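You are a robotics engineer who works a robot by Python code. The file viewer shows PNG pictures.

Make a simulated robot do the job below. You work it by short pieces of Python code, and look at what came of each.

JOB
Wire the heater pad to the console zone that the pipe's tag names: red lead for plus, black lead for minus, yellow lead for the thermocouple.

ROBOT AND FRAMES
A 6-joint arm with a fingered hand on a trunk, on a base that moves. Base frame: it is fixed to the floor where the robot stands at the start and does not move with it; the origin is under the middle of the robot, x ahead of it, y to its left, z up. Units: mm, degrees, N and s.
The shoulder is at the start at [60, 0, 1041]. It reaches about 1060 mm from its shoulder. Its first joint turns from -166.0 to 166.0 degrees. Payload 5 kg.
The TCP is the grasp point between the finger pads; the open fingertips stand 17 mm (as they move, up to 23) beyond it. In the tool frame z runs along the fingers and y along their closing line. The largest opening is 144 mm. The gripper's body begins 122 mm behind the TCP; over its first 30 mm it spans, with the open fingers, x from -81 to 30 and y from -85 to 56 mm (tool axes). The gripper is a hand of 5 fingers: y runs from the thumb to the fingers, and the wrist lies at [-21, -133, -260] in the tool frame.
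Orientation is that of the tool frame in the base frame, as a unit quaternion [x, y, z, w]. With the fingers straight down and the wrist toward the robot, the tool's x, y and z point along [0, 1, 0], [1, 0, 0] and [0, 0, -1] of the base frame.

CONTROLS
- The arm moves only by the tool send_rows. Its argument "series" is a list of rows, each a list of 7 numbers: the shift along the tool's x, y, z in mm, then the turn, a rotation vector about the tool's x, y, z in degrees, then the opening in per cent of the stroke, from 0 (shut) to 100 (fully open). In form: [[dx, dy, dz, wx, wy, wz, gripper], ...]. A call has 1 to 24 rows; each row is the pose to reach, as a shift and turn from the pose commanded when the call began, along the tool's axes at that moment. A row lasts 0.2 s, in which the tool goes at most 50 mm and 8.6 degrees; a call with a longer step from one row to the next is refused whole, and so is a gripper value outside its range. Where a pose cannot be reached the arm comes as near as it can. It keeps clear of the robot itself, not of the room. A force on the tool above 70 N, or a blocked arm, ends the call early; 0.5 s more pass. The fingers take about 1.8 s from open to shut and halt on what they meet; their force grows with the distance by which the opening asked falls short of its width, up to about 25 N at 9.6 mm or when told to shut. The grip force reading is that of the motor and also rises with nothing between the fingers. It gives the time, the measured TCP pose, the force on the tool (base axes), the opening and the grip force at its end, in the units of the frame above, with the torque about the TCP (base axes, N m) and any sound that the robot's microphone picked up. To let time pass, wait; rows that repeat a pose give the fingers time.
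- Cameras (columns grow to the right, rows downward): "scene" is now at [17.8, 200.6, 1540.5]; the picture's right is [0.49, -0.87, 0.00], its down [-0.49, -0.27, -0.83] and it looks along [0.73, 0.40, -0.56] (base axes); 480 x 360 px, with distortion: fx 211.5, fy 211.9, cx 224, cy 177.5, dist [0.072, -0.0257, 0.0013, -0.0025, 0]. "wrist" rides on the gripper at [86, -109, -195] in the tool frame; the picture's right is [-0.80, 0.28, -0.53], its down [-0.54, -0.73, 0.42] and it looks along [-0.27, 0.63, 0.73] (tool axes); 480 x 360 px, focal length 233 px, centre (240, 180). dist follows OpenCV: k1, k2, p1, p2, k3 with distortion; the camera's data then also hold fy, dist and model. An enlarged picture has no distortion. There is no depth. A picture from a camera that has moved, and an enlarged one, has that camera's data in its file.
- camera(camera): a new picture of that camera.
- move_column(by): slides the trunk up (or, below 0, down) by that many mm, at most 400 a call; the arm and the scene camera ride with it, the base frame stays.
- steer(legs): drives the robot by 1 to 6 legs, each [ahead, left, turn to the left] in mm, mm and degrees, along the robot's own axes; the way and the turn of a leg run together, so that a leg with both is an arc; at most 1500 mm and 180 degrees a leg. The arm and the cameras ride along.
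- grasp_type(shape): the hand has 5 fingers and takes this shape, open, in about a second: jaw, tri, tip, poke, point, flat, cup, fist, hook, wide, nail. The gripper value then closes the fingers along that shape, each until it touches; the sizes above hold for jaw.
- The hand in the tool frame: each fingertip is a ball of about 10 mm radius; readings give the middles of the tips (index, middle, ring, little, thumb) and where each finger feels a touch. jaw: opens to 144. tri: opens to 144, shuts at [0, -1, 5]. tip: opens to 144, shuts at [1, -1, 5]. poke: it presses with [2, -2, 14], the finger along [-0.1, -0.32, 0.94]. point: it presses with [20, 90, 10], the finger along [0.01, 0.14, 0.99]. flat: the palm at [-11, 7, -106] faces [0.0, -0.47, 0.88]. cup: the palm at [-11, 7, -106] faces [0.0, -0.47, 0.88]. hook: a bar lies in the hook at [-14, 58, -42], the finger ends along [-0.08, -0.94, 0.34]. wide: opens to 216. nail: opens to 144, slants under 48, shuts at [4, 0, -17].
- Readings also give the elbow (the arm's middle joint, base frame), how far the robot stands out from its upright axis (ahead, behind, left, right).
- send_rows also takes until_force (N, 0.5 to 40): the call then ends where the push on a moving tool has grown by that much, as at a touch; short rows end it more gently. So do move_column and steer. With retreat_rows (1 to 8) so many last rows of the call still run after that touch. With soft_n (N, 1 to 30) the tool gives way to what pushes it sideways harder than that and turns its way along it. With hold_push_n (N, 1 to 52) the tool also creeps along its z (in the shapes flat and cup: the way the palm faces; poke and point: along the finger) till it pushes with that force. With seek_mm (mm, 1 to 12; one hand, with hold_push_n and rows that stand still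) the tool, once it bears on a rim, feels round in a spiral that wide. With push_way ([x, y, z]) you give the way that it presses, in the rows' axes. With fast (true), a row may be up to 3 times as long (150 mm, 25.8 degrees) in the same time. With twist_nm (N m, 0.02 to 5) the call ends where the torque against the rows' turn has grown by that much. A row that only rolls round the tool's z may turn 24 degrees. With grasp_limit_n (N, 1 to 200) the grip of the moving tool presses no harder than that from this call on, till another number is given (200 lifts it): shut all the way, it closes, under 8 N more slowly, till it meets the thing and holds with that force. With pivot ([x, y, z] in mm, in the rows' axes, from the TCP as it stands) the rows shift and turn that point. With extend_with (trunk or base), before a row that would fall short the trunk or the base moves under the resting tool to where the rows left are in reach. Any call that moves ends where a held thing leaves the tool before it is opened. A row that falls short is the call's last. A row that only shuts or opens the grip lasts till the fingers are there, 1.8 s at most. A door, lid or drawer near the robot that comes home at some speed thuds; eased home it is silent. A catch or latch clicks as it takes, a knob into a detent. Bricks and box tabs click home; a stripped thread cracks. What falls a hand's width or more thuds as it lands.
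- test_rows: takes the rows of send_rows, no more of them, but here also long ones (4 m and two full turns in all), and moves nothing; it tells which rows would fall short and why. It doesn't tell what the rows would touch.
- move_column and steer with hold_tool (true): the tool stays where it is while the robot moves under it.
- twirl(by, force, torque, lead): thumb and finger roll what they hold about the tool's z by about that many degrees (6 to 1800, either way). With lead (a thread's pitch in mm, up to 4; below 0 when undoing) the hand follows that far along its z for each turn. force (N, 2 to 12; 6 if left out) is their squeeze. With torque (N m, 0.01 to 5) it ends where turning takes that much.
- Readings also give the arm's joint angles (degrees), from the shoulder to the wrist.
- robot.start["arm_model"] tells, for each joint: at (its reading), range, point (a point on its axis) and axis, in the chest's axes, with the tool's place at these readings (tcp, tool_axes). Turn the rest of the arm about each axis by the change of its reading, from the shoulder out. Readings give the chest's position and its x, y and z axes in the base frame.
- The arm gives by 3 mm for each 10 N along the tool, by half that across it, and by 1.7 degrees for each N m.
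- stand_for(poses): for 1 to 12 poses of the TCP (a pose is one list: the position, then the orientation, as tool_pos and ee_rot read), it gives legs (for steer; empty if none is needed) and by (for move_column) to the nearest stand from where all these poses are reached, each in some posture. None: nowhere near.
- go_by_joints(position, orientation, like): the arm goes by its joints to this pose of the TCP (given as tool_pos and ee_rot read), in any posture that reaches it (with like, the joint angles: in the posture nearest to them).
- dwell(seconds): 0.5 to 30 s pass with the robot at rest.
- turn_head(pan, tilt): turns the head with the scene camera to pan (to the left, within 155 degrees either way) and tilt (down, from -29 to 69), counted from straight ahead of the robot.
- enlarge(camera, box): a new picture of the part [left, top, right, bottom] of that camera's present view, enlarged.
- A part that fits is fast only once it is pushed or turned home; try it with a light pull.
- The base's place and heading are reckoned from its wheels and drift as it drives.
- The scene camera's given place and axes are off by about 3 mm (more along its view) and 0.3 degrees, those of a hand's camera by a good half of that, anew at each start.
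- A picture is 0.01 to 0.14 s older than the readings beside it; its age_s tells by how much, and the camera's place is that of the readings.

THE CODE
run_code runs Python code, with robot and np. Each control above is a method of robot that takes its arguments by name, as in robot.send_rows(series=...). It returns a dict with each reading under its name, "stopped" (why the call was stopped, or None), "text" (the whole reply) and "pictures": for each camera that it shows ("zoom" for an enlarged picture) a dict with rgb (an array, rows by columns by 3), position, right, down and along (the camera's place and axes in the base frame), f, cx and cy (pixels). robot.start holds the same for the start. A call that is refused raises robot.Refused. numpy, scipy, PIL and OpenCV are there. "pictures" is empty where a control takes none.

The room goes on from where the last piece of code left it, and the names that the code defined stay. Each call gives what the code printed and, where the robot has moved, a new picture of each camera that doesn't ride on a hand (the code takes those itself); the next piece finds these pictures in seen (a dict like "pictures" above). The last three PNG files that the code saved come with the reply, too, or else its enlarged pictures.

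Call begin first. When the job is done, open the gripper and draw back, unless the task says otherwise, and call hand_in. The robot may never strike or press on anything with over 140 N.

Request:
begin()

```text
The code runs in /workdir/runs/start0.
time_s: 0.0
tool_pos: [422.7, 335.1, 1212.5]
ee_rot: [0.707, 0.707, -0.001, 0.001]
wrist_force: [-0.4, -0.9, 0.2]
torque: [0.02, 0.01, 0.02]
width: 143.6
grasp_force: 0.1
shape: jaw
fingertips: [[9.2, 80.9, 5.3], [-16.2, 82.1, 5.5], [-39.2, 82.8, 0.2], [-60.7, 79.7, -26.0], [0.0, -82.8, 2.5]]
joint angles: [-53.7, -9.2, 0.0, 93.7, -56.0, 87.8, 31.0]
elbow: [51.9, -15.5, 1399.8]
trunk travel left (down, up): [-450.0, 140.0]
robot x, y, heading: [-3.1, -0.3, -0.4]
stands out: [530.0, 319.0, 440.0, 319.0]
chest position: [0.2, 0.8, 1039.9]
chest axes: [[1.0, 0.0, -0.0002], [0.0, 1.0, -0.0011], [0.0002, 0.0011, 1.0]]
head pan, tilt: [29.1, 33.9]
at 0 s; pictures: scene
```

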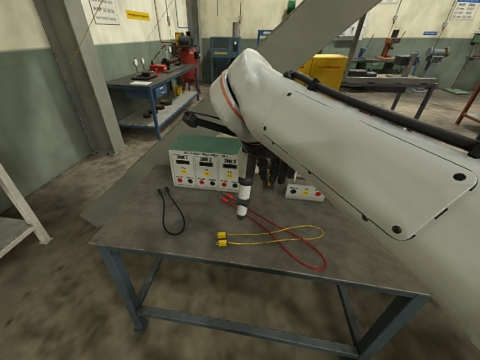

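```python
from PIL import Image
import json
print(robot.start.keys())
print(robot.start['arm_model'])
def save(p,name):
    Image.fromarray(p['rgb']).save(name)
r=robot.camera(camera='wrist')
print(r['text'])
p=r['pictures']['wrist']; print({k:v for k,v in p.items() if k!='rgb'})
Image.fromarray(p['rgb']).resize((960,720),Image.LANCZOS).save('w.png')
r=robot.enlarge(camera='scene',box=[150,120,350,280])
print(r['text'])
p=r['pictures']['zoom']; print(p['rgb'].shape,{k:v for k,v in p.items() if k!='rgb'})
save(p,'z.png')
```

```text
dict_keys(['stopped', 'text', 'time_s', 'tool_pos', 'ee_rot', 'wrist_force', 'torque', 'width', 'grasp_force', 'shape', 'fingertips', 'joint angles', 'elbow', 'trunk travel left (down, up)', 'robot x, y, heading', 'stands out', 'chest position', 'chest axes', 'head pan, tilt', 'pictures', 'arm_model'])
{'at': [-53.71, -9.16, 0.0, 93.74, -56.02, 87.78, 30.98], 'range': [[-164.0, 164.0], [-84.0, 118.0], [0.0, 0.0], [2.0, 147.0], [-164.0, 164.0], [-164.0, 164.0], [-172.0, 172.0]], 'point': [[59.8, -1.0, -171.4], [59.8, -1.2, 0.3], [49.7, -14.9, 105.0], [49.2, -15.8, 355.7], [124.3, 86.5, 407.2], [288.7, 310.3, 433.9], [330.9, 310.4, 378.0]], 'axis': [[0.0002, 0.0011, -1.0], [-0.806, 0.5919, 0.0005], [0.0, 0.0, 0.0], [-0.806, 0.5919, 0.0005], [0.5892, 0.8023, 0.0956], [-0.055, 0.7433, -0.6668], [0.6019, 0.0011, -0.7986]], 'slides': [False, False, False, False, False, False, False], 'tcp': [422.1, 332.0, 173.7], 'tool_axes': [[-0.0001, 1.0, 0.0013], [1.0, 0.0001, 0.0001], [0.0001, 0.0013, -1.0]]}
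taken
{'position': array([ 313.7,  420.1, 1407.6]), 'right': array([ 0.2854, -0.7952,  0.5349]), 'down': array([-0.7241, -0.5446, -0.4232]), 'along': array([ 0.6279, -0.2665, -0.7312]), 'f': 233.2, 'cx': 240.0, 'cy': 180.0, 'age_s': 0.022}
2.27 times; it has an f, cx and cy of its own
(358, 480, 3) {'position': array([  17.8,  200.6, 1540.5]), 'right': array([ 0.4862, -0.8738,  0.0009]), 'down': array([-0.487 , -0.2718, -0.83  ]), 'along': array([ 0.7255,  0.4032, -0.5578]), 'f': 480.6, 'cx': 182.3, 'cy': 129.7, 'age_s': 0.034}
at 0 s; pictures: w.png, z.png
```

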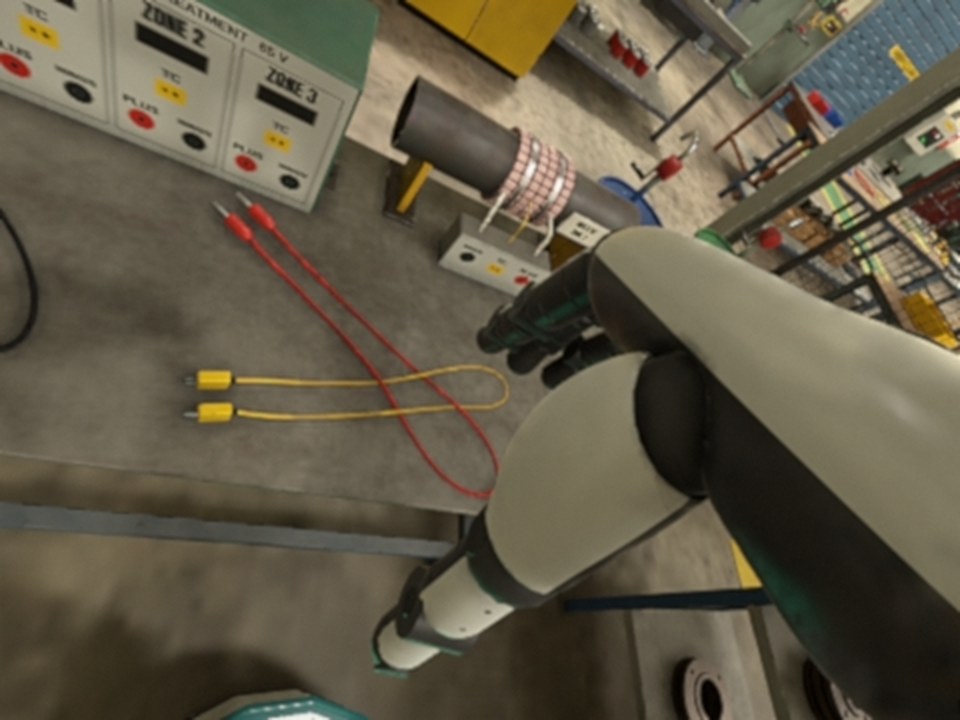

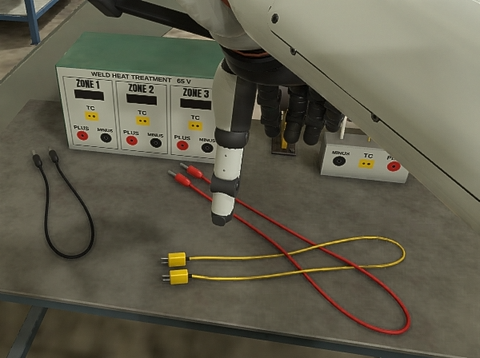

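```python
def zoom(cam,box,name,scale=2):
    r=robot.enlarge(camera=cam,box=box)
    p=r['pictures']['zoom']
    im=Image.fromarray(p['rgb'])
    im.resize((im.width*scale,im.height*scale),Image.BICUBIC).save(name)
    return p
pa=zoom('wrist',[210,85,330,175],'a.png')
pb=zoom('wrist',[80,80,160,140],'b.png')
pc=zoom('wrist',[80,170,160,230],'c.png')
```

```text
at 0 s; pictures: a.png, b.png, c.png
```

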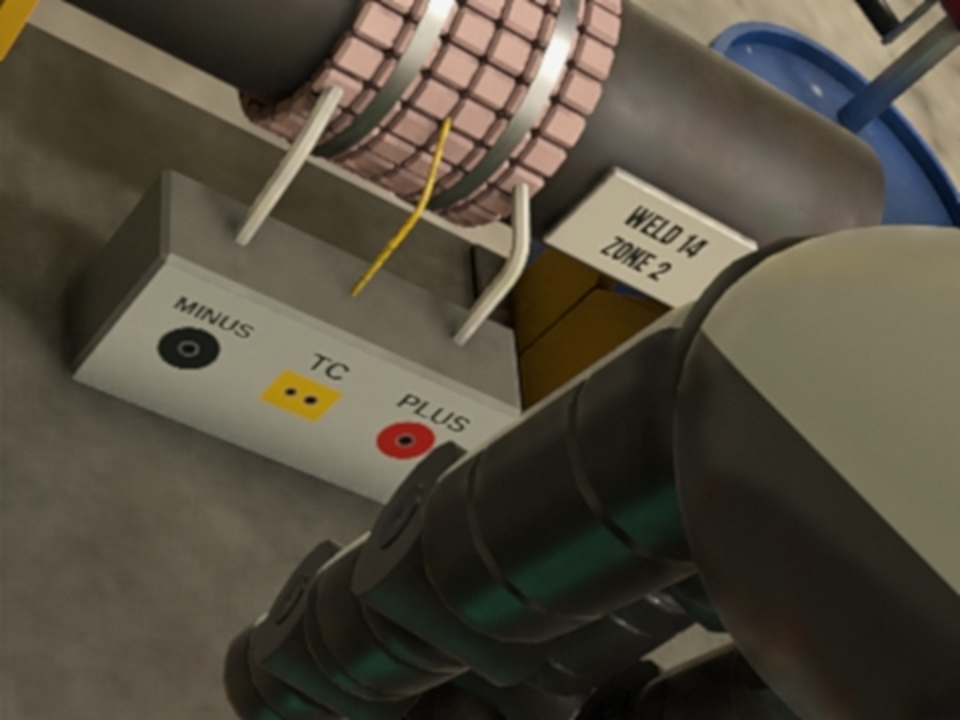

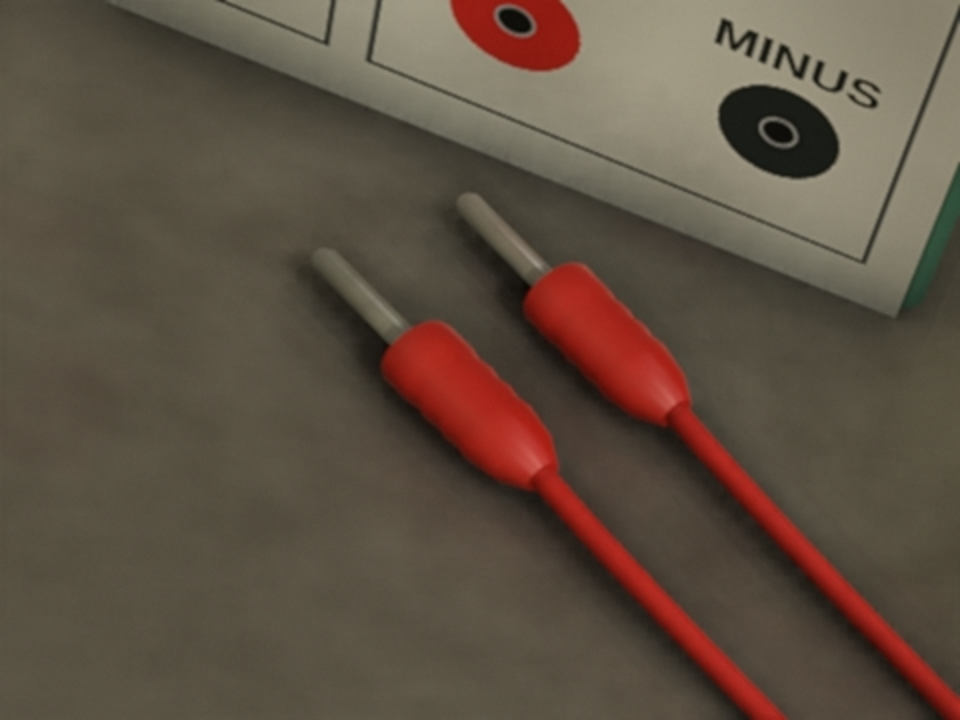

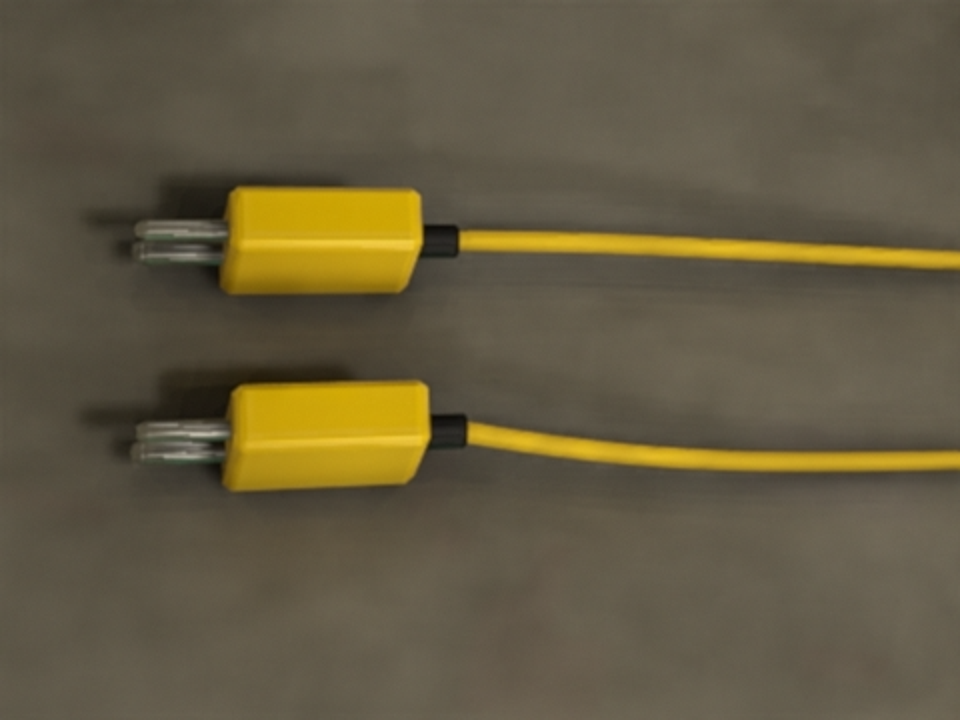

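```python
from scipy.spatial.transform import Rotation as Rot
import cv2
np.set_printoptions(precision=1,suppress=True,linewidth=150)
def ray(p,u,v):
    if 'dist' in p and p['dist'] is not None:
        K=np.array([[p['f'],0,p['cx']],[0,p.get('fy',p['f']),p['cy']],[0,0,1.]])
        xy=cv2.undistortPoints(np.array([[[u,v]]],float),K,np.array(p['dist'],float))[0,0]
    else:
        xy=[(u-p['cx'])/p['f'],(v-p['cy'])/p['f']]
    d=np.array(p['right'])*xy[0]+np.array(p['down'])*xy[1]+np.array(p['along'])
    return np.array(p['position'],float),d/np.linalg.norm(d)
def tri(obs):
    A=np.zeros((3,3));b=np.zeros(3);rs=[]
    for p,u,v in obs:
        o,d=ray(p,u,v);M=np.eye(3)-np.outer(d,d);A+=M;b+=M@o;rs.append((o,M))
    X=np.linalg.solve(A,b)
    return X,[round(float(np.linalg.norm(M@(X-o))),2) for o,M in rs]
def onz(p,u,v,z):
    o,d=ray(p,u,v);return o+d*(z-o[2])/d[2]
def proj(p,X):
    d=np.array(X,float)-p['position'];z=d@p['along']
    return np.array([p['cx']+p['f']*(d@p['right'])/z,p['cy']+p['f']*(d@p['down'])/z])
pz=p
pw=robot.camera(camera='wrist')['pictures']['wrist']
for n,a,b in [('y1',(177,259),(214,380)),('y2',(178,276),(215,412)),('r1',(195,171),(261,216)),('r2',(183,179),(239,227)),
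 ('z2plus',(131,140),(141,119)),('z2minus',(155,143),(194,141)),('z2tc',(142,120),(171,93)),('z1minus',(106,137),(78,92)),('z3minus',(207,148),(290,181)),
 ('pminus',(339,161),(467,257)),('ptc',(367,163),(495,269)),('pplus',(393,166),(521,280))]:
    print(n,*tri([(pz,*a),(pw,b[0]/2,b[1]/2)]))
print({k:v for k,v in robot.start['pictures']['scene'].items() if k!='rgb'})
```

```text
y1 [550.6 508.7 833.3] [0.74, 0.74]
y2 [517.4 486.4 834.1] [0.41, 0.41]
r1 [803.9 605.7 828.3] [2.42, 2.42]
r2 [759.8 612.9 833.5] [1.78, 1.78]
z2plus [785.5 770.3 873.4] [1.42, 1.42]
z2minus [819.2 723.1 859.8] [0.9, 0.9]
z2tc [788.1 736.6 939.7] [1.26, 1.26]
z1minus [754.6 821.6 884.1] [2.19, 2.19]
z3minus [874.2 608.5 850. ] [0.88, 0.88]
pminus [979.7 314.1 850.3] [0.03, 0.03]
ptc [1003.   255.4  849.7] [1.05, 1.05]
pplus [1017.5  200.1  853.4] [0.26, 0.26]
{'position': array([  17.8,  200.6, 1540.5]), 'right': array([ 0.5, -0.9,  0. ]), 'down': array([-0.5, -0.3, -0.8]), 'along': array([ 0.7,  0.4, -0.6]), 'f': 211.5, 'cx': 224.0, 'cy': 177.5, 'fy': 211.9, 'dist': array([ 0.1, -0. ,  0. , -0. ,  0. ]), 'model': 'radial', 'age_s': 0.034}
at 0 s; pictures: none, as the robot has not moved
```

```python
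import time
ps=robot.start['pictures']['scene']
print(ps['dist'])
for uv in [(89,243),(430,295),(183,135),(300,272)]:
    print(uv,onz(ps,*uv,825))
print('black',onz(pz,38,160,833),onz(pz,55,157,833),onz(pz,70,258,828))
print('console base',onz(pz,69,148,825),onz(pw,155,106,825))
AM=robot.start['arm_model']
q0=np.array(AM['at']);PT=np.array(AM['point']);AX=np.array(AM['axis']);RG=np.array(AM['range'])
T0p=np.array(AM['tcp']);T0R=Rot.from_matrix(np.array(AM['tool_axes']).T).as_matrix()
def fk(q,full=False):
    R=np.eye(3);t=np.zeros(3);pts=[];axs=[]
    for i in range(7):
        pts.append(R@PT[i]+t);axs.append(R@AX[i])
        if i==2: continue
        Ri=Rot.from_rotvec(AX[i]/np.linalg.norm(AX[i])*np.radians(q[i]-q0[i])).as_matrix()
        t=t+R@(PT[i]-Ri@PT[i]);R=R@Ri
    if full: return R@T0p+t,R@T0R,np.array(pts),np.array(axs)
    return R@T0p+t,R@T0R
IDX=[0,1,3,4,5,6]
def ik(P,R,qs,it=60):
    q=np.array(qs,float)
    for k in range(it):
        p,Rr,pts,axs=fk(q,True)
        e=np.r_[P-p,300*Rot.from_matrix(R@Rr.T).as_rotvec()]
        if np.linalg.norm(e)<0.2: return q,True
        J=np.array([np.r_[np.cross(axs[i],p-pts[i]),300*axs[i]] for i in IDX]).T
        dq=np.degrees(J.T@np.linalg.solve(J@J.T+25*np.eye(6),e))
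        m=np.abs(dq).max()
        if m>20:dq*=20/m
        q[IDX]+=dq;q=np.clip(q,RG[:,0],RG[:,1])
    return q,False
print(fk(q0))
r=robot.dwell(seconds=0.5);print(r['text'])
```

```text
[ 0.1 -0.   0.  -0.   0. ]
(89, 243) [266.  964.8 825. ]
(430, 295) [ 680.3 -199.5  825. ]
(183, 135) [1347.2 1341.5  825. ]
(300, 272) [550.  181.8 825. ]
black [653.9 952.2 833. ] [683.1 924.5 833. ] [458.2 689.4 828. ]
console base [736.6 927.3 825. ] [868.2 564.4 825. ]
(array([422.1, 332. , 173.7]), array([[-0.,  1.,  0.],
       [ 1.,  0.,  0.],
       [ 0.,  0., -1.]]))
time_s: 0.5
tool_pos: [422.6, 335.1, 1212.8]
ee_rot: [0.707, 0.707, -0.001, 0.001]
wrist_force: [-0.7, 0.0, 0.3]
mean force: [-0.3, 0.13, 0.18]
torque: [0.03, -0.01, -0.01]
width: 143.6
grasp_force: 0.0
shape: jaw
fingertips: [[9.2, 80.9, 5.3], [-16.2, 82.1, 5.5], [-39.2, 82.8, 0.2], [-60.7, 79.7, -26.0], [0.0, -82.8, 2.5]]
joint angles: [-53.7, -9.1, 0.0, 93.6, -56.1, 87.9, 30.9]
elbow: [51.9, -15.5, 1399.8]
trunk travel left (down, up): [-450.0, 140.0]
robot x, y, heading: [-3.1, -0.3, -0.4]
stands out: [530.0, 319.0, 440.0, 319.0]
chest position: [0.1, 0.8, 1039.9]
chest axes: [[1.0, 0.0, -0.0002], [0.0, 1.0, -0.0011], [0.0002, 0.0011, 1.0]]
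head pan, tilt: [29.1, 33.9]
at 1 s; pictures: scene
```

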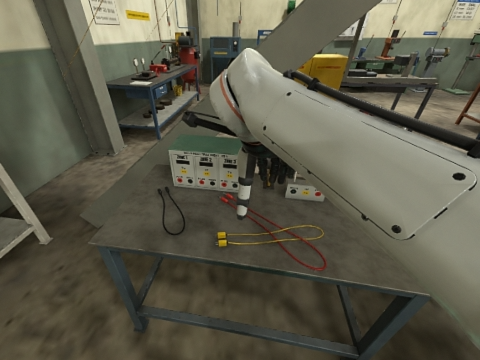

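```python
def brief(r,keys=('stopped','tool_pos','ee_rot','wrist_force','width','grasp_force')):
    print({k:r.get(k) for k in keys})
for sh in ['tri','nail','tip']:
    r=robot.grasp_type(shape=sh);print(sh,r['fingertips'],r['width'])
    for g in [30,12]:
        r=robot.send_rows(series=[[0,0,0,0,0,0,g]]);print(g,r['fingertips'],r['width'],r['time_s'])
    rr=robot.camera(camera='wrist');Image.fromarray(rr['pictures']['wrist']['rgb']).resize((960,720),Image.BICUBIC).save(sh+'.png')
print(r['text'])
```

```text
tri [[12.3, 80.4, 4.6], [-13.1, 82.4, 5.5], [-35.9, -11.6, -70.7], [-51.5, -12.9, -80.5], [0.0, -82.8, 2.5]] 142.4
30 [[11.6, 31.0, 5.6], [-12.1, 30.4, 5.2], [-36.4, -9.6, -78.7], [-51.9, -11.4, -86.6], [-0.3, -33.0, 4.4]] 43.9 4.3
12 [[13.0, 18.5, 6.6], [-13.2, 18.1, 4.6], [-35.4, -10.2, -77.6], [-52.1, -10.9, -87.2], [-0.6, -19.7, 4.7]] 15.3 6.0
nail [[0.3, 79.4, 3.8], [-11.7, -7.7, -62.8], [-35.4, -10.2, -77.6], [-52.1, -10.9, -87.2], [-0.2, -81.8, 2.7]] 137.3
30 [[2.5, 32.7, -15.6], [-13.3, -5.0, -67.0], [-35.4, -10.2, -77.6], [-52.1, -10.9, -87.2], [2.0, -33.5, -17.2]] 41.8 9.0
12 [[3.4, 18.1, -15.5], [-11.8, -6.5, -66.6], [-35.2, -9.2, -79.3], [-50.9, -12.1, -88.0], [3.2, -19.6, -17.5]] 16.4 10.7
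tip [[0.1, 78.1, 5.1], [-12.3, -4.9, -67.5], [-35.2, -9.2, -79.3], [-50.9, -12.1, -88.0], [0.7, -80.4, 4.4]] 134.7
30 [[0.3, 31.1, 6.2], [-12.0, -5.1, -67.9], [-35.4, -10.1, -78.3], [-50.9, -12.1, -88.0], [-0.4, -32.2, 4.4]] 42.4 14.1
12 [[0.6, 18.2, 5.4], [-12.3, -4.7, -66.6], [-35.4, -10.1, -78.3], [-52.7, -11.7, -88.3], [-0.1, -19.1, 3.9]] 16.5 15.6
time_s: 15.6
tool_pos: [421.7, 333.3, 1213.6]
ee_rot: [0.707, 0.707, -0.001, 0.001]
wrist_force: [-0.9, 0.3, -0.2]
mean force: [0.13, -0.22, -0.02]
torque: [0.01, -0.01, -0.01]
width: 16.5
grasp_force: 0.0
shape: tip
fingertips: [[0.6, 18.2, 5.4], [-12.3, -4.7, -66.6], [-35.4, -10.1, -78.3], [-52.7, -11.7, -88.3], [-0.1, -19.1, 3.9]]
joint angles: [-53.7, -9.3, 0.0, 93.8, -56.1, 87.9, 30.8]
elbow: [52.9, -14.3, 1393.1]
joints allow a turn about the tool's z of: [60.0, -140.0]
trunk travel left (down, up): [-450.0, 140.0]
robot x, y, heading: [-3.1, -0.3, -0.4]
stands out: [482.0, 319.0, 439.0, 319.0]
chest position: [0.1, 0.8, 1039.9]
chest axes: [[1.0, 0.0, -0.0002], [0.0, 1.0, -0.0011], [0.0002, 0.0011, 1.0]]
head pan, tilt: [29.1, 33.9]
at 16 s; pictures: scene, tri.png, nail.png, tip.png
```

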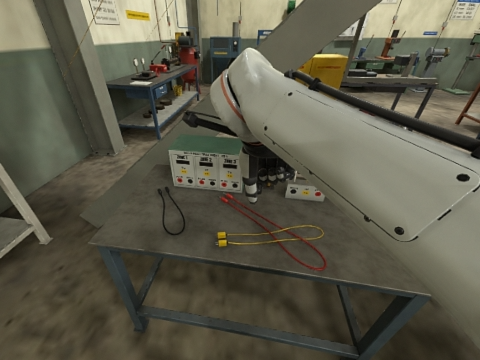

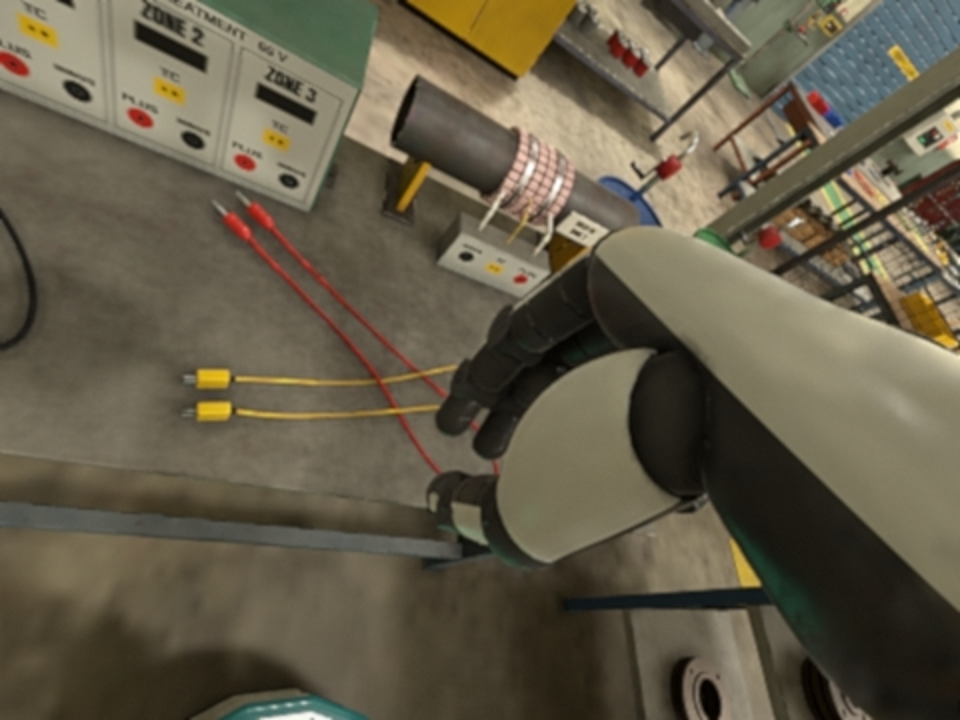

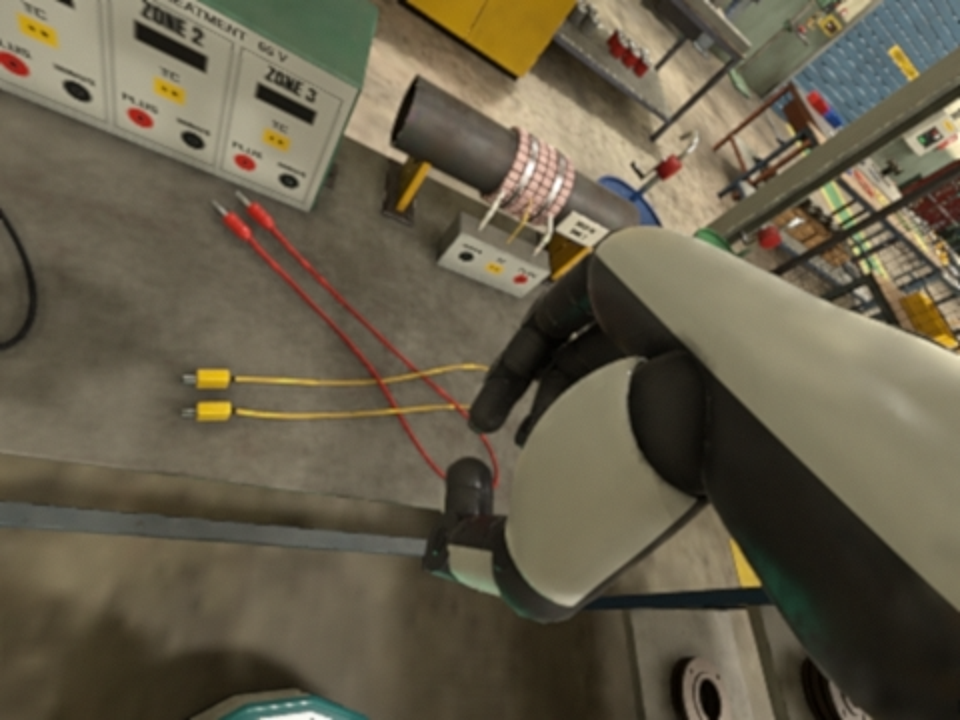

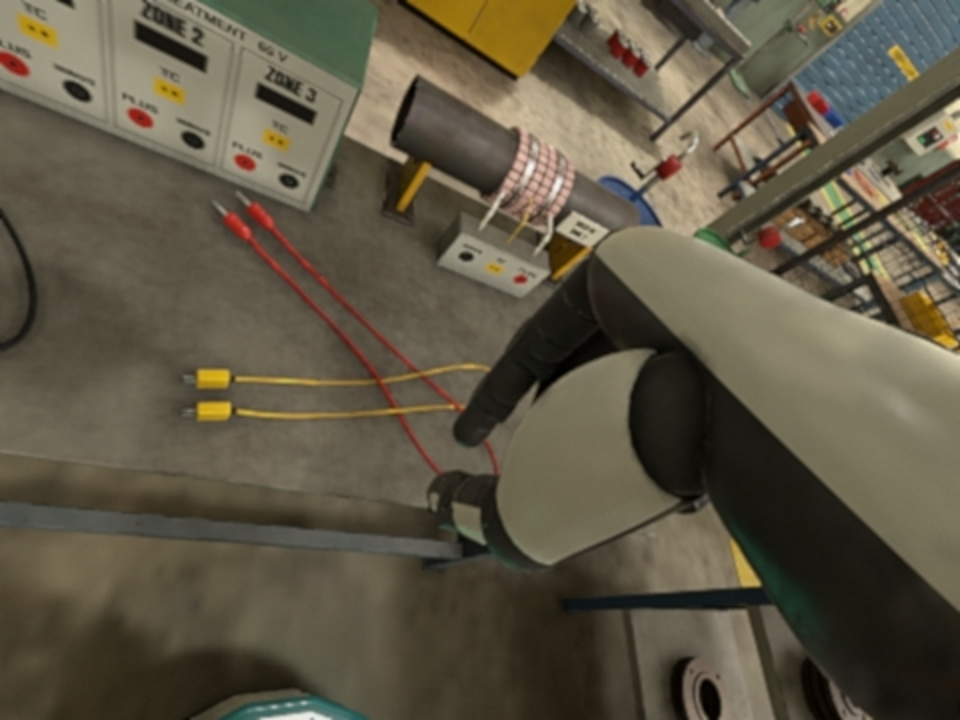

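```python
TH=np.radians(19.7)
N=np.array([np.cos(TH),np.sin(TH),0]);L=np.array([-np.sin(TH),np.cos(TH),0]);Z=np.array([0,0,1.])
RT=np.array([N,L,Z]).T
def B(a,b=None,z=None):
    return RT@np.array(a if b is None else [a,b,z],float)
def T(X): return RT.T@np.array(X,float)
def Rtab(yaw,lean=0,roll=0):
    # table frame: tool x toward yaw (0 = toward the panels), leaned back by lean, rolled about the plug axis
    R0=np.array([[1,0,0],[0,-1,0],[0,0,-1.]]).T
    return Rot.from_euler('z',yaw,degrees=True).as_matrix()@Rot.from_euler('x',roll,degrees=True).as_matrix()@Rot.from_euler('y',-lean,degrees=True).as_matrix()@R0
print(Rtab(0,20))
rng=np.random.default_rng(0)
def allik(P,R,n=40):
    out=[]
    for k in range(n):
        qs=rng.uniform(RG[:,0],RG[:,1])
        q,ok=ik(P,R,qs,50)
        if ok and not any(np.abs(q-o).max()<3 for o in out): out.append(q)
    return out
t=time.time()
for rel in [(750,0),(750,250),(750,-250),(600,0),(600,-250),(600,250)]:
  for lean in (0,20):
    P=np.array([rel[0],rel[1],850-1040.]);R=Rtab(0,lean)
    print(rel,lean,[np.round(q[IDX]).astype(int).tolist() for q in allik(P,R,14)])
print(time.time()-t)
```

```text
[[ 0.9  0.   0.3]
 [ 0.  -1.   0. ]
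 [ 0.3  0.  -0.9]]
(750, 0) 0 [[-11, 49, 65, -65, 92, 86]]
(750, 0) 20 [[-13, 37, 90, 147, -66, -22], [-13, 37, 90, -69, 66, 122]]
(750, 250) 0 []
(750, 250) 20 [[-33, 53, 61, -70, 93, 116]]
(750, -250) 0 [[10, 48, 67, 160, -76, -60], [10, 48, 67, -63, 76, 77]]
(750, -250) 20 [[11, 36, 91, 137, -47, -42], [11, 36, 91, -68, 47, 113]]
(600, 0) 0 [[-15, 27, 103, -62, 79, 103], [-15, 27, 103, 163, -79, -32]]
(600, 0) 20 [[-17, 18, 120, -72, 61, 137], [-17, 18, 120, 141, -61, -10]]
(600, -250) 0 [[13, 26, 104, -64, 61, 92], [13, 26, 104, 149, -61, -55]]
(600, -250) 20 [[15, 17, 121, -80, 38, 130], [15, 17, 121, 120, -38, -30]]
(600, 250) 0 [[-37, 43, 76, -62, 104, 103]]
(600, 250) 20 [[-42, 34, 94, -66, 85, 134], [-42, 34, 94, 163, -85, 4]]
6.9664435386657715
at 16 s; pictures: none, as the robot has not moved
```

```python
print(onz(ps,45,243,0),onz(ps,140,330,0))
r=robot.steer(legs=[[0,0,20.1],[190,300,0]])
print(r['text'])
r=robot.turn_head(pan=-10,tilt=42)
```

```text
[ 379.2 2174.9    0. ] [294.2 945.8   0. ]
time_s: 19.2
tool_pos: [360.7, 817.5, 1213.0]
ee_rot: [0.577, 0.817, 0.0, 0.0]
wrist_force: [0.6, 0.4, -0.6]
torque: [-0.01, 0.02, -0.02]
width: 16.5
grasp_force: 0.1
shape: tip
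fingertips: [[0.7, 19.1, 6.6], [-12.3, -4.7, -66.6], [-35.4, -10.1, -78.3], [-52.7, -11.7, -88.3], [-0.5, -19.2, 4.1]]
joint angles: [-53.7, -9.3, 0.0, 93.8, -56.1, 87.9, 30.8]
elbow: [126.1, 360.9, 1396.7]
trunk travel left (down, up): [-450.0, 140.0]
robot x, y, heading: [77.0, 362.9, 19.7]
stands out: [482.0, 319.0, 439.0, 319.0]
chest position: [75.4, 361.1, 1040.7]
chest axes: [[0.9419, 0.336, -0.0003], [-0.336, 0.9419, -0.0012], [-0.0002, 0.0012, 1.0]]
head pan, tilt: [29.1, 33.9]
at 21 s; pictures: scene
```

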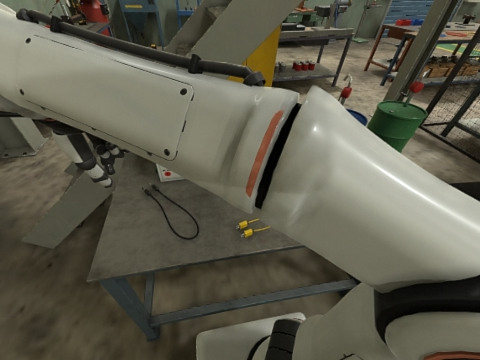

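```python
ST={'r':r,'g':12}
def upd(r):
    if 'tool_pos' in r: ST['r']=r
    return r
def cur():
    r=ST['r'];return T(r['tool_pos']),RT.T@Rot.from_quat(r['ee_rot']).as_matrix()
def mkrows(P,R,g=None,step=30,astep=6,hold=0,P0=None,R0=None):
    p0,r0=cur()
    if P0 is not None:p0,r0=P0,R0
    if R is None:R=r0
    g=ST['g'] if g is None else g
    d=r0.T@(np.array(P,float)-p0);w=np.degrees(Rot.from_matrix(r0.T@R).as_rotvec())
    n=max(1,int(np.ceil(max(np.linalg.norm(d)/step,np.linalg.norm(w)/astep))))
    rows=[[*(d*k/n),*(w*k/n),g] for k in range(1,n+1)]
    rows+= [rows[-1]]*hold
    return [[float(x) for x in rw] for rw in rows]
def chest():
    r=ST['r'];return np.array(r['chest position']),np.array(r['chest axes']).T
def check(P,R,q=None,P0=None,R0=None,verbose=True):
    p0,r0=cur()
    if P0 is not None:p0,r0=P0,R0
    if R is None:R=r0
    q=np.array(ST['r']['joint angles'] if q is None else q,float);c,C=chest()
    w=Rot.from_matrix(r0.T@R).as_rotvec();n=20;okall=True;mx=0
    for k in range(1,n+1):
        p=p0+(np.array(P)-p0)*k/n;Rr=r0@Rot.from_rotvec(w*k/n).as_matrix()
        qn,ok=ik(C.T@(B(p)-c),C.T@RT@Rr,q);okall&=ok;mx=max(mx,np.abs(qn-q).max());q=qn
    if verbose:print('path ok',okall,'end q',q[IDX],'max step',round(mx,1))
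    return okall,q
def status(r=None):
    r=r or ST['r'];p,R=cur()
    yaw=np.degrees(np.arctan2(R[0,1],-R[1,1]));
    e=np.degrees(Rot.from_matrix(R@Rtab(0).T).as_euler('ZXY'))
    print('t',r['time_s'],'pos',p,'yaw/roll/lean',np.array([e[0],e[1],-e[2]]),'F',T(r.get('mean force',r['wrist_force'])),'w',r['width'],'gf',r['grasp_force'],'q',np.array(r['joint angles'])[IDX].round(),'STOP:'+str(r['stopped']) if r['stopped'] else '')
def move(P,R=None,g=None,step=30,astep=6,hold=0,quiet=False,**kw):
    if g is not None: ST['g']=g
    if R is None:R=cur()[1]
    while True:
        rows=mkrows(P,R,None,step,astep,hold)
        last=len(rows)<=24
        r=upd(robot.send_rows(series=rows[:24],**kw))
        if last or r['stopped']:break
    if not quiet or r['stopped']:status(r)
    return r
upd(robot.dwell(seconds=0.5));status()
ok,q=check([760,330,1150],Rtab(45,0))
ok,q=check([760,100,1100],Rtab(0,20),q,np.array([760,330,1150]),Rtab(45,0))
print(robot.test_rows(series=mkrows([760,330,1150],Rtab(45,0)))['text'])
```

```text
t 21.2 pos [ 615.1  648.  1213.3] yaw/roll/lean [89.8  0.  -0. ] F [-0.3  0.  -0.1] w 16.5 gf 0.0 q [-54.  -9.  94. -56.  88.  31.] 
path ok True end q [-13.6  -6.7 100.3 -56.7  81.3  42.8] max step 2.1
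path ok True end q [ 11.3  -6.6 110.4 -58.1  66.1  84.3] max step 2.2
every row is in reach
fingertips at the last pose, as now bent (base frame): [[623.0, 559.0, 1145.0], [596.0, 557.0, 1218.0], [582.0, 538.0, 1229.0], [573.0, 524.0, 1239.0], [588.0, 574.0, 1147.0]]
at 21 s; pictures: scene
```

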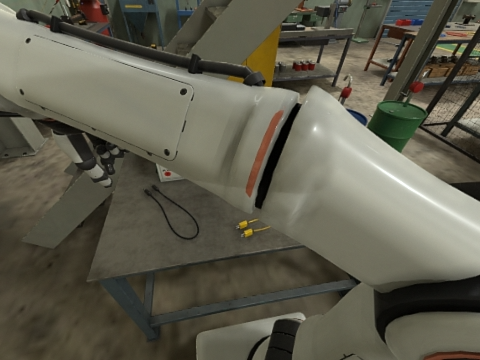

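```python
move([760,330,1150],Rtab(45,0))
move([760,-50,1100],Rtab(0,20))
def snap(cam='wrist',name=None,scale=2):
    p=robot.camera(camera=cam)['pictures'][cam]
    if name: Image.fromarray(p['rgb']).resize((480*scale,360*scale),Image.BICUBIC).save(name)
    return p
pw=snap('wrist','w.png');ps=snap('scene','s.png')
```

```text
t 24.1 pos [ 761.3  327.6 1149.8] yaw/roll/lean [44.9  0.3 -0.1] F [ 0.5 -0.4  0.5] w 16.5 gf 0.0 q [-13.  -7. 100. -56.  82.  42.] 
t 27.8 pos [ 763.3  -49.8 1101.3] yaw/roll/lean [ 0.1 -0.3 20.2] F [ 0.4 -0.1  0.5] w 16.5 gf 0.0 q [ 30.   2. 101. -47.  54.  69.]
at 28 s; pictures: scene, w.png, s.png
```

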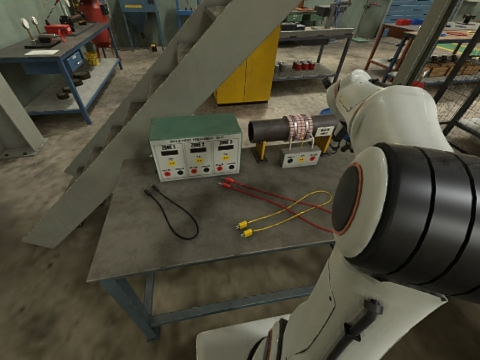

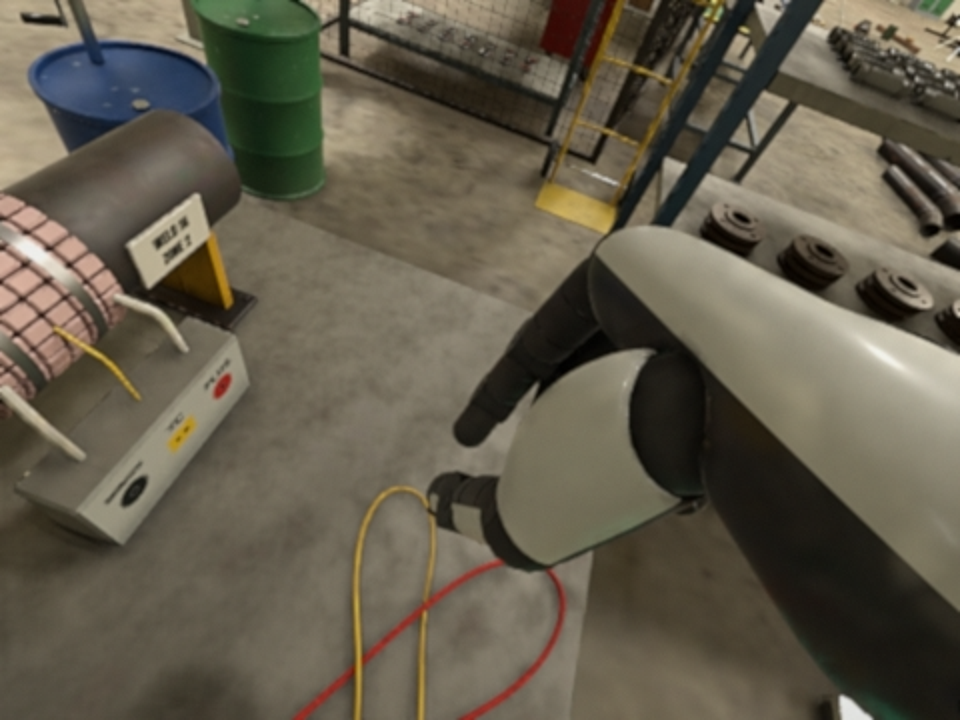

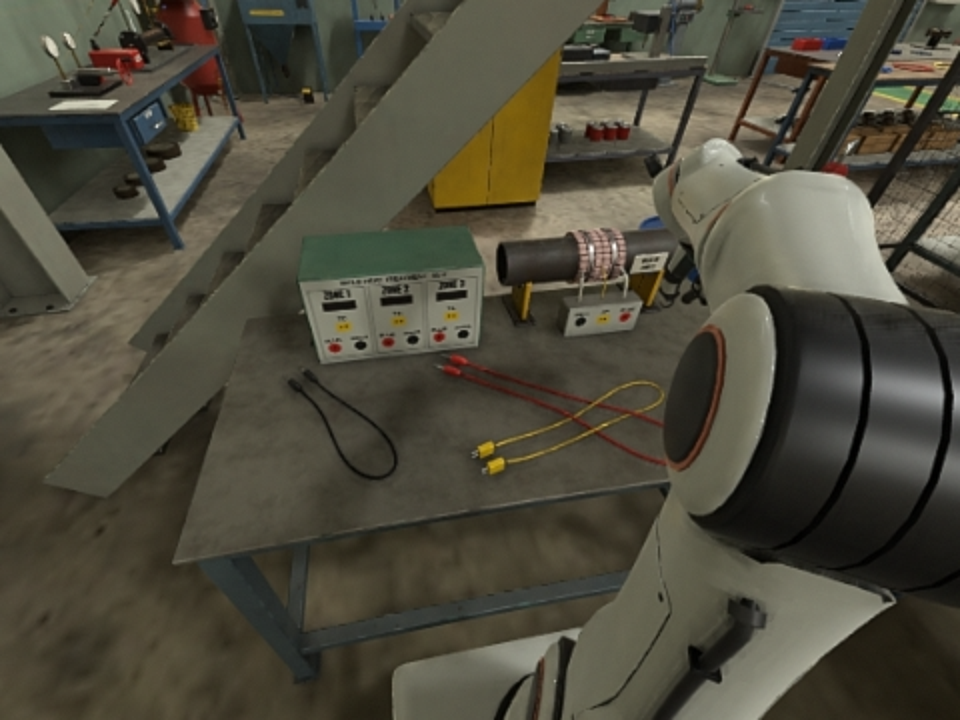

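```python
s_con=zoom('scene',[150,125,250,200],'a.png')
s_pad=zoom('scene',[265,112,345,172],'b.png')
w_x=zoom('wrist',[150,235,300,360],'c.png')
```

```text
at 28 s; pictures: a.png, b.png, c.png
```

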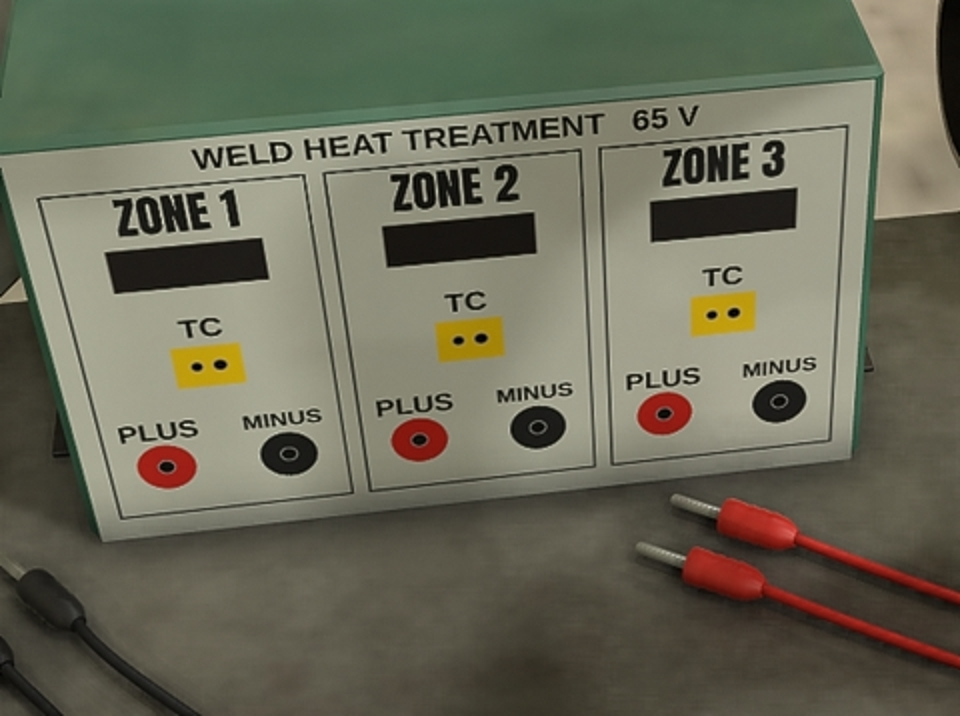

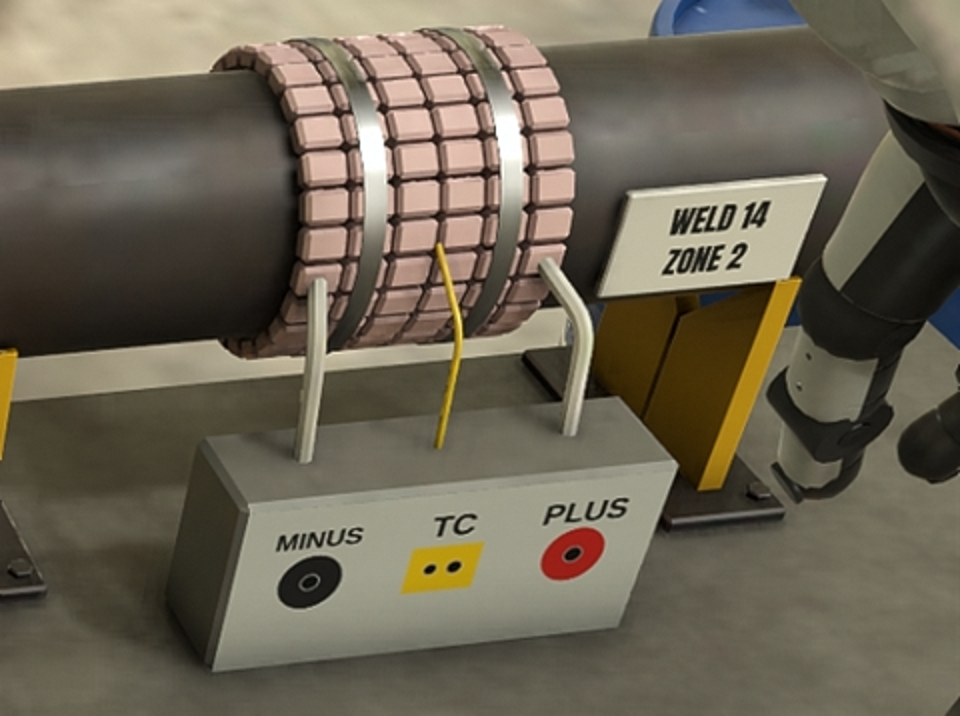

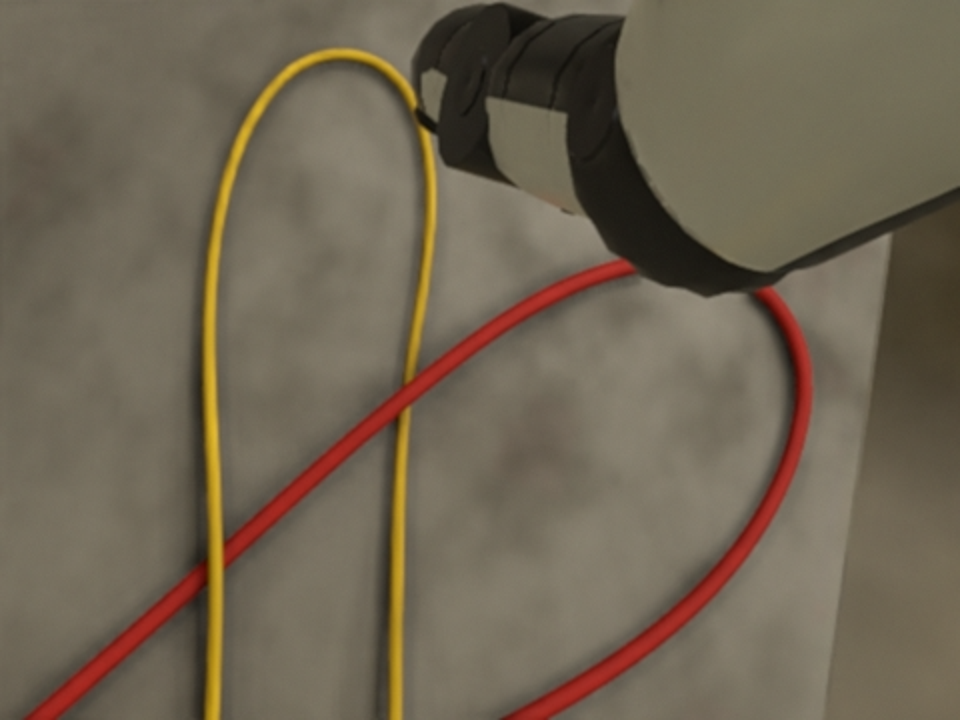

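```python
from PIL import ImageDraw
def projd(p,X):
    d=np.array(X,float)-p['position'];z=d@p['along'];x=(d@p['right'])/z;y=(d@p['down'])/z
    if 'dist' in p:
        k1,k2,p1,p2,k3=p['dist'];r2=x*x+y*y;k=1+k1*r2+k2*r2*r2
        x,y=x*k+2*p1*x*y+p2*(r2+2*x*x),y*k+p1*(r2+2*y*y)+2*p2*x*y
    return np.array([p['cx']+p['f']*x,p['cy']+p.get('fy',p['f'])*y])
PICS={}
def look(cam,Xt,name,w=80,scale=2):
    p=robot.camera(camera=cam)['pictures'][cam]
    u,v=projd(p,B(Xt));h=w*0.75
    l=min(max(u-w/2,0),480-w);t=min(max(v-h/2,0),360-h)
    pz=zoom(cam,[int(round(l)),int(round(t)),int(round(l))+w,int(round(t))+int(h)],name+'.png',scale)
    PICS[name]=pz
    return pz
def camtopose(Xt,R,dist):
    # TCP position so that the wrist camera looks straight at Xt from dist
    return np.array(Xt)-R@np.array([-0.27,0.63,0.73])*dist-R@np.array([86,-109,-195.])
R=Rtab(30,0);P=camtopose([675,310,833],R,330);print(P)
ok,q=check(P+[0,0,100],R)
move(P+[0,0,100],R);move(P,R)
snap('wrist','w.png');look('wrist',[675,300,833],'y_a',100)
```

```text
[628.2 397.2 878.9]
path ok True end q [-33.5 -12.1 129.7 -63.7  83.3  86. ] max step 3.8
t 32.2 pos [625.2 398.7 979.6] yaw/roll/lean [30.1 -0.   0.1] F [-0.3  0.1  0.2] w 16.5 gf 0.2 q [-34. -13. 130. -64.  84.  86.] 
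t 33.4 pos [628.7 396.6 879.3] yaw/roll/lean [30.1  0.1  0. ] F [ 0.1 -0.1  0. ] w 16.5 gf 0.0 q [-33.  -3. 137. -64.  68. 103.]
at 33 s; pictures: scene, w.png, y_a.png
```

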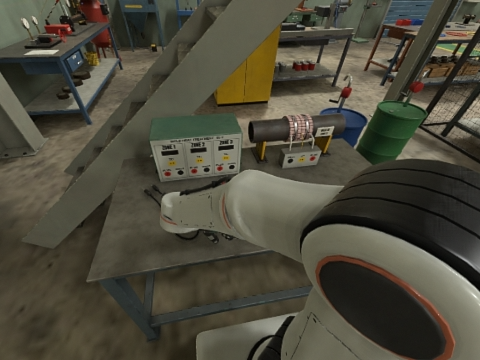

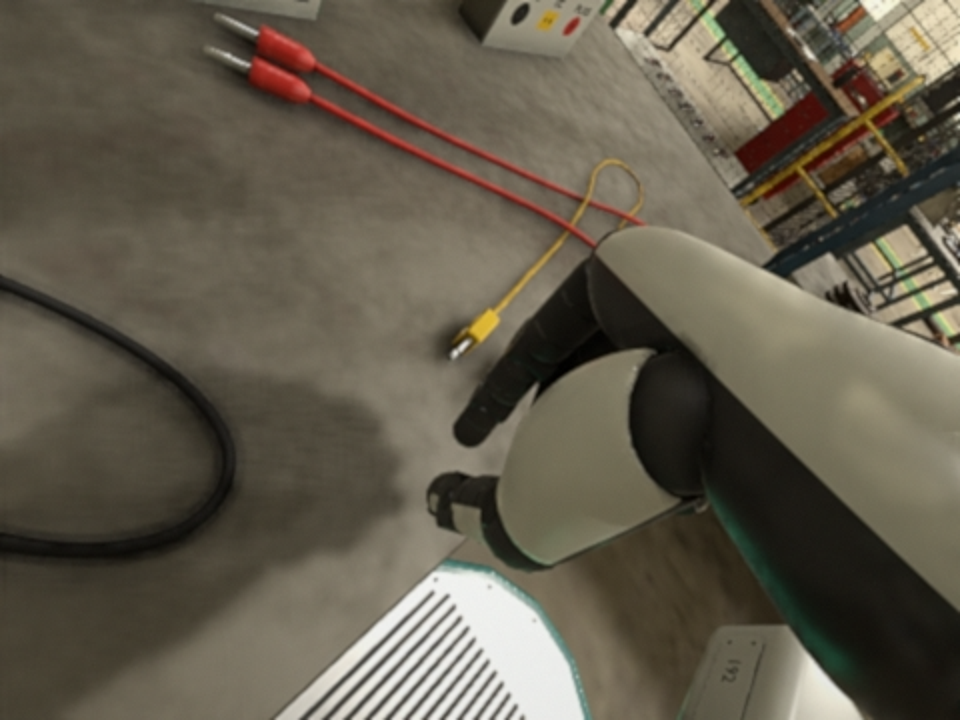

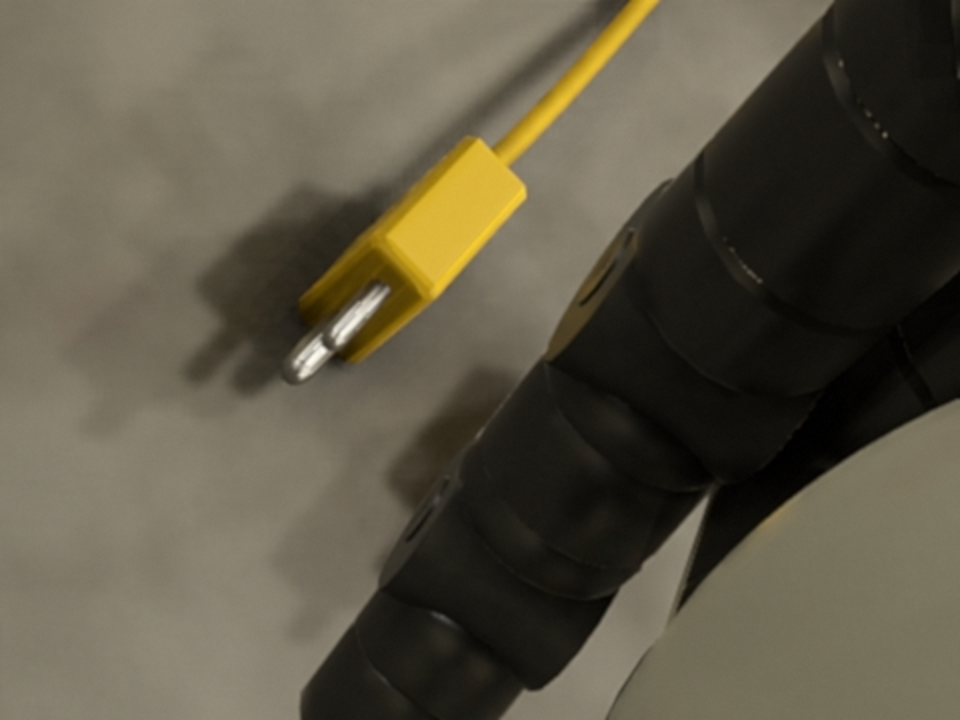

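```python
move([628,397,950])
R=Rtab(90,0);P=np.array([680,230,920.]);
ok,q=check(P+[0,0,30],R)
move(P+[0,0,30],R);move(P,R)
snap('wrist','w.png');look('wrist',[675,300,833],'y_b',80)
```

```text
t 34.5 pos [625.6 397.7 949.4] yaw/roll/lean [30.1  0.1  0.2] F [-0.3 -0.8 -1.1] w 16.5 gf 0.0 q [-33. -10. 132. -63.  78.  91.] 
path ok True end q [ 19.5 -15.6 137.3  20.3  29.6 -48.9] max step 13.4
t 37.0 pos [681.4 228.7 952.4] yaw/roll/lean [90.   0.1  0.2] F [ 0.1  0.7 -0.4] w 16.5 gf 0.0 q [ 20. -16. 137.  20.  30. -49.] 
t 37.9 pos [680.5 230.5 919.2] yaw/roll/lean [90.   0.2 -0.5] F [ 0.5 -0.6 -0.4] w 16.5 gf 0.0 q [ 19. -13. 140.  26.  24. -52.]
at 38 s; pictures: scene, w.png, y_b.png
```

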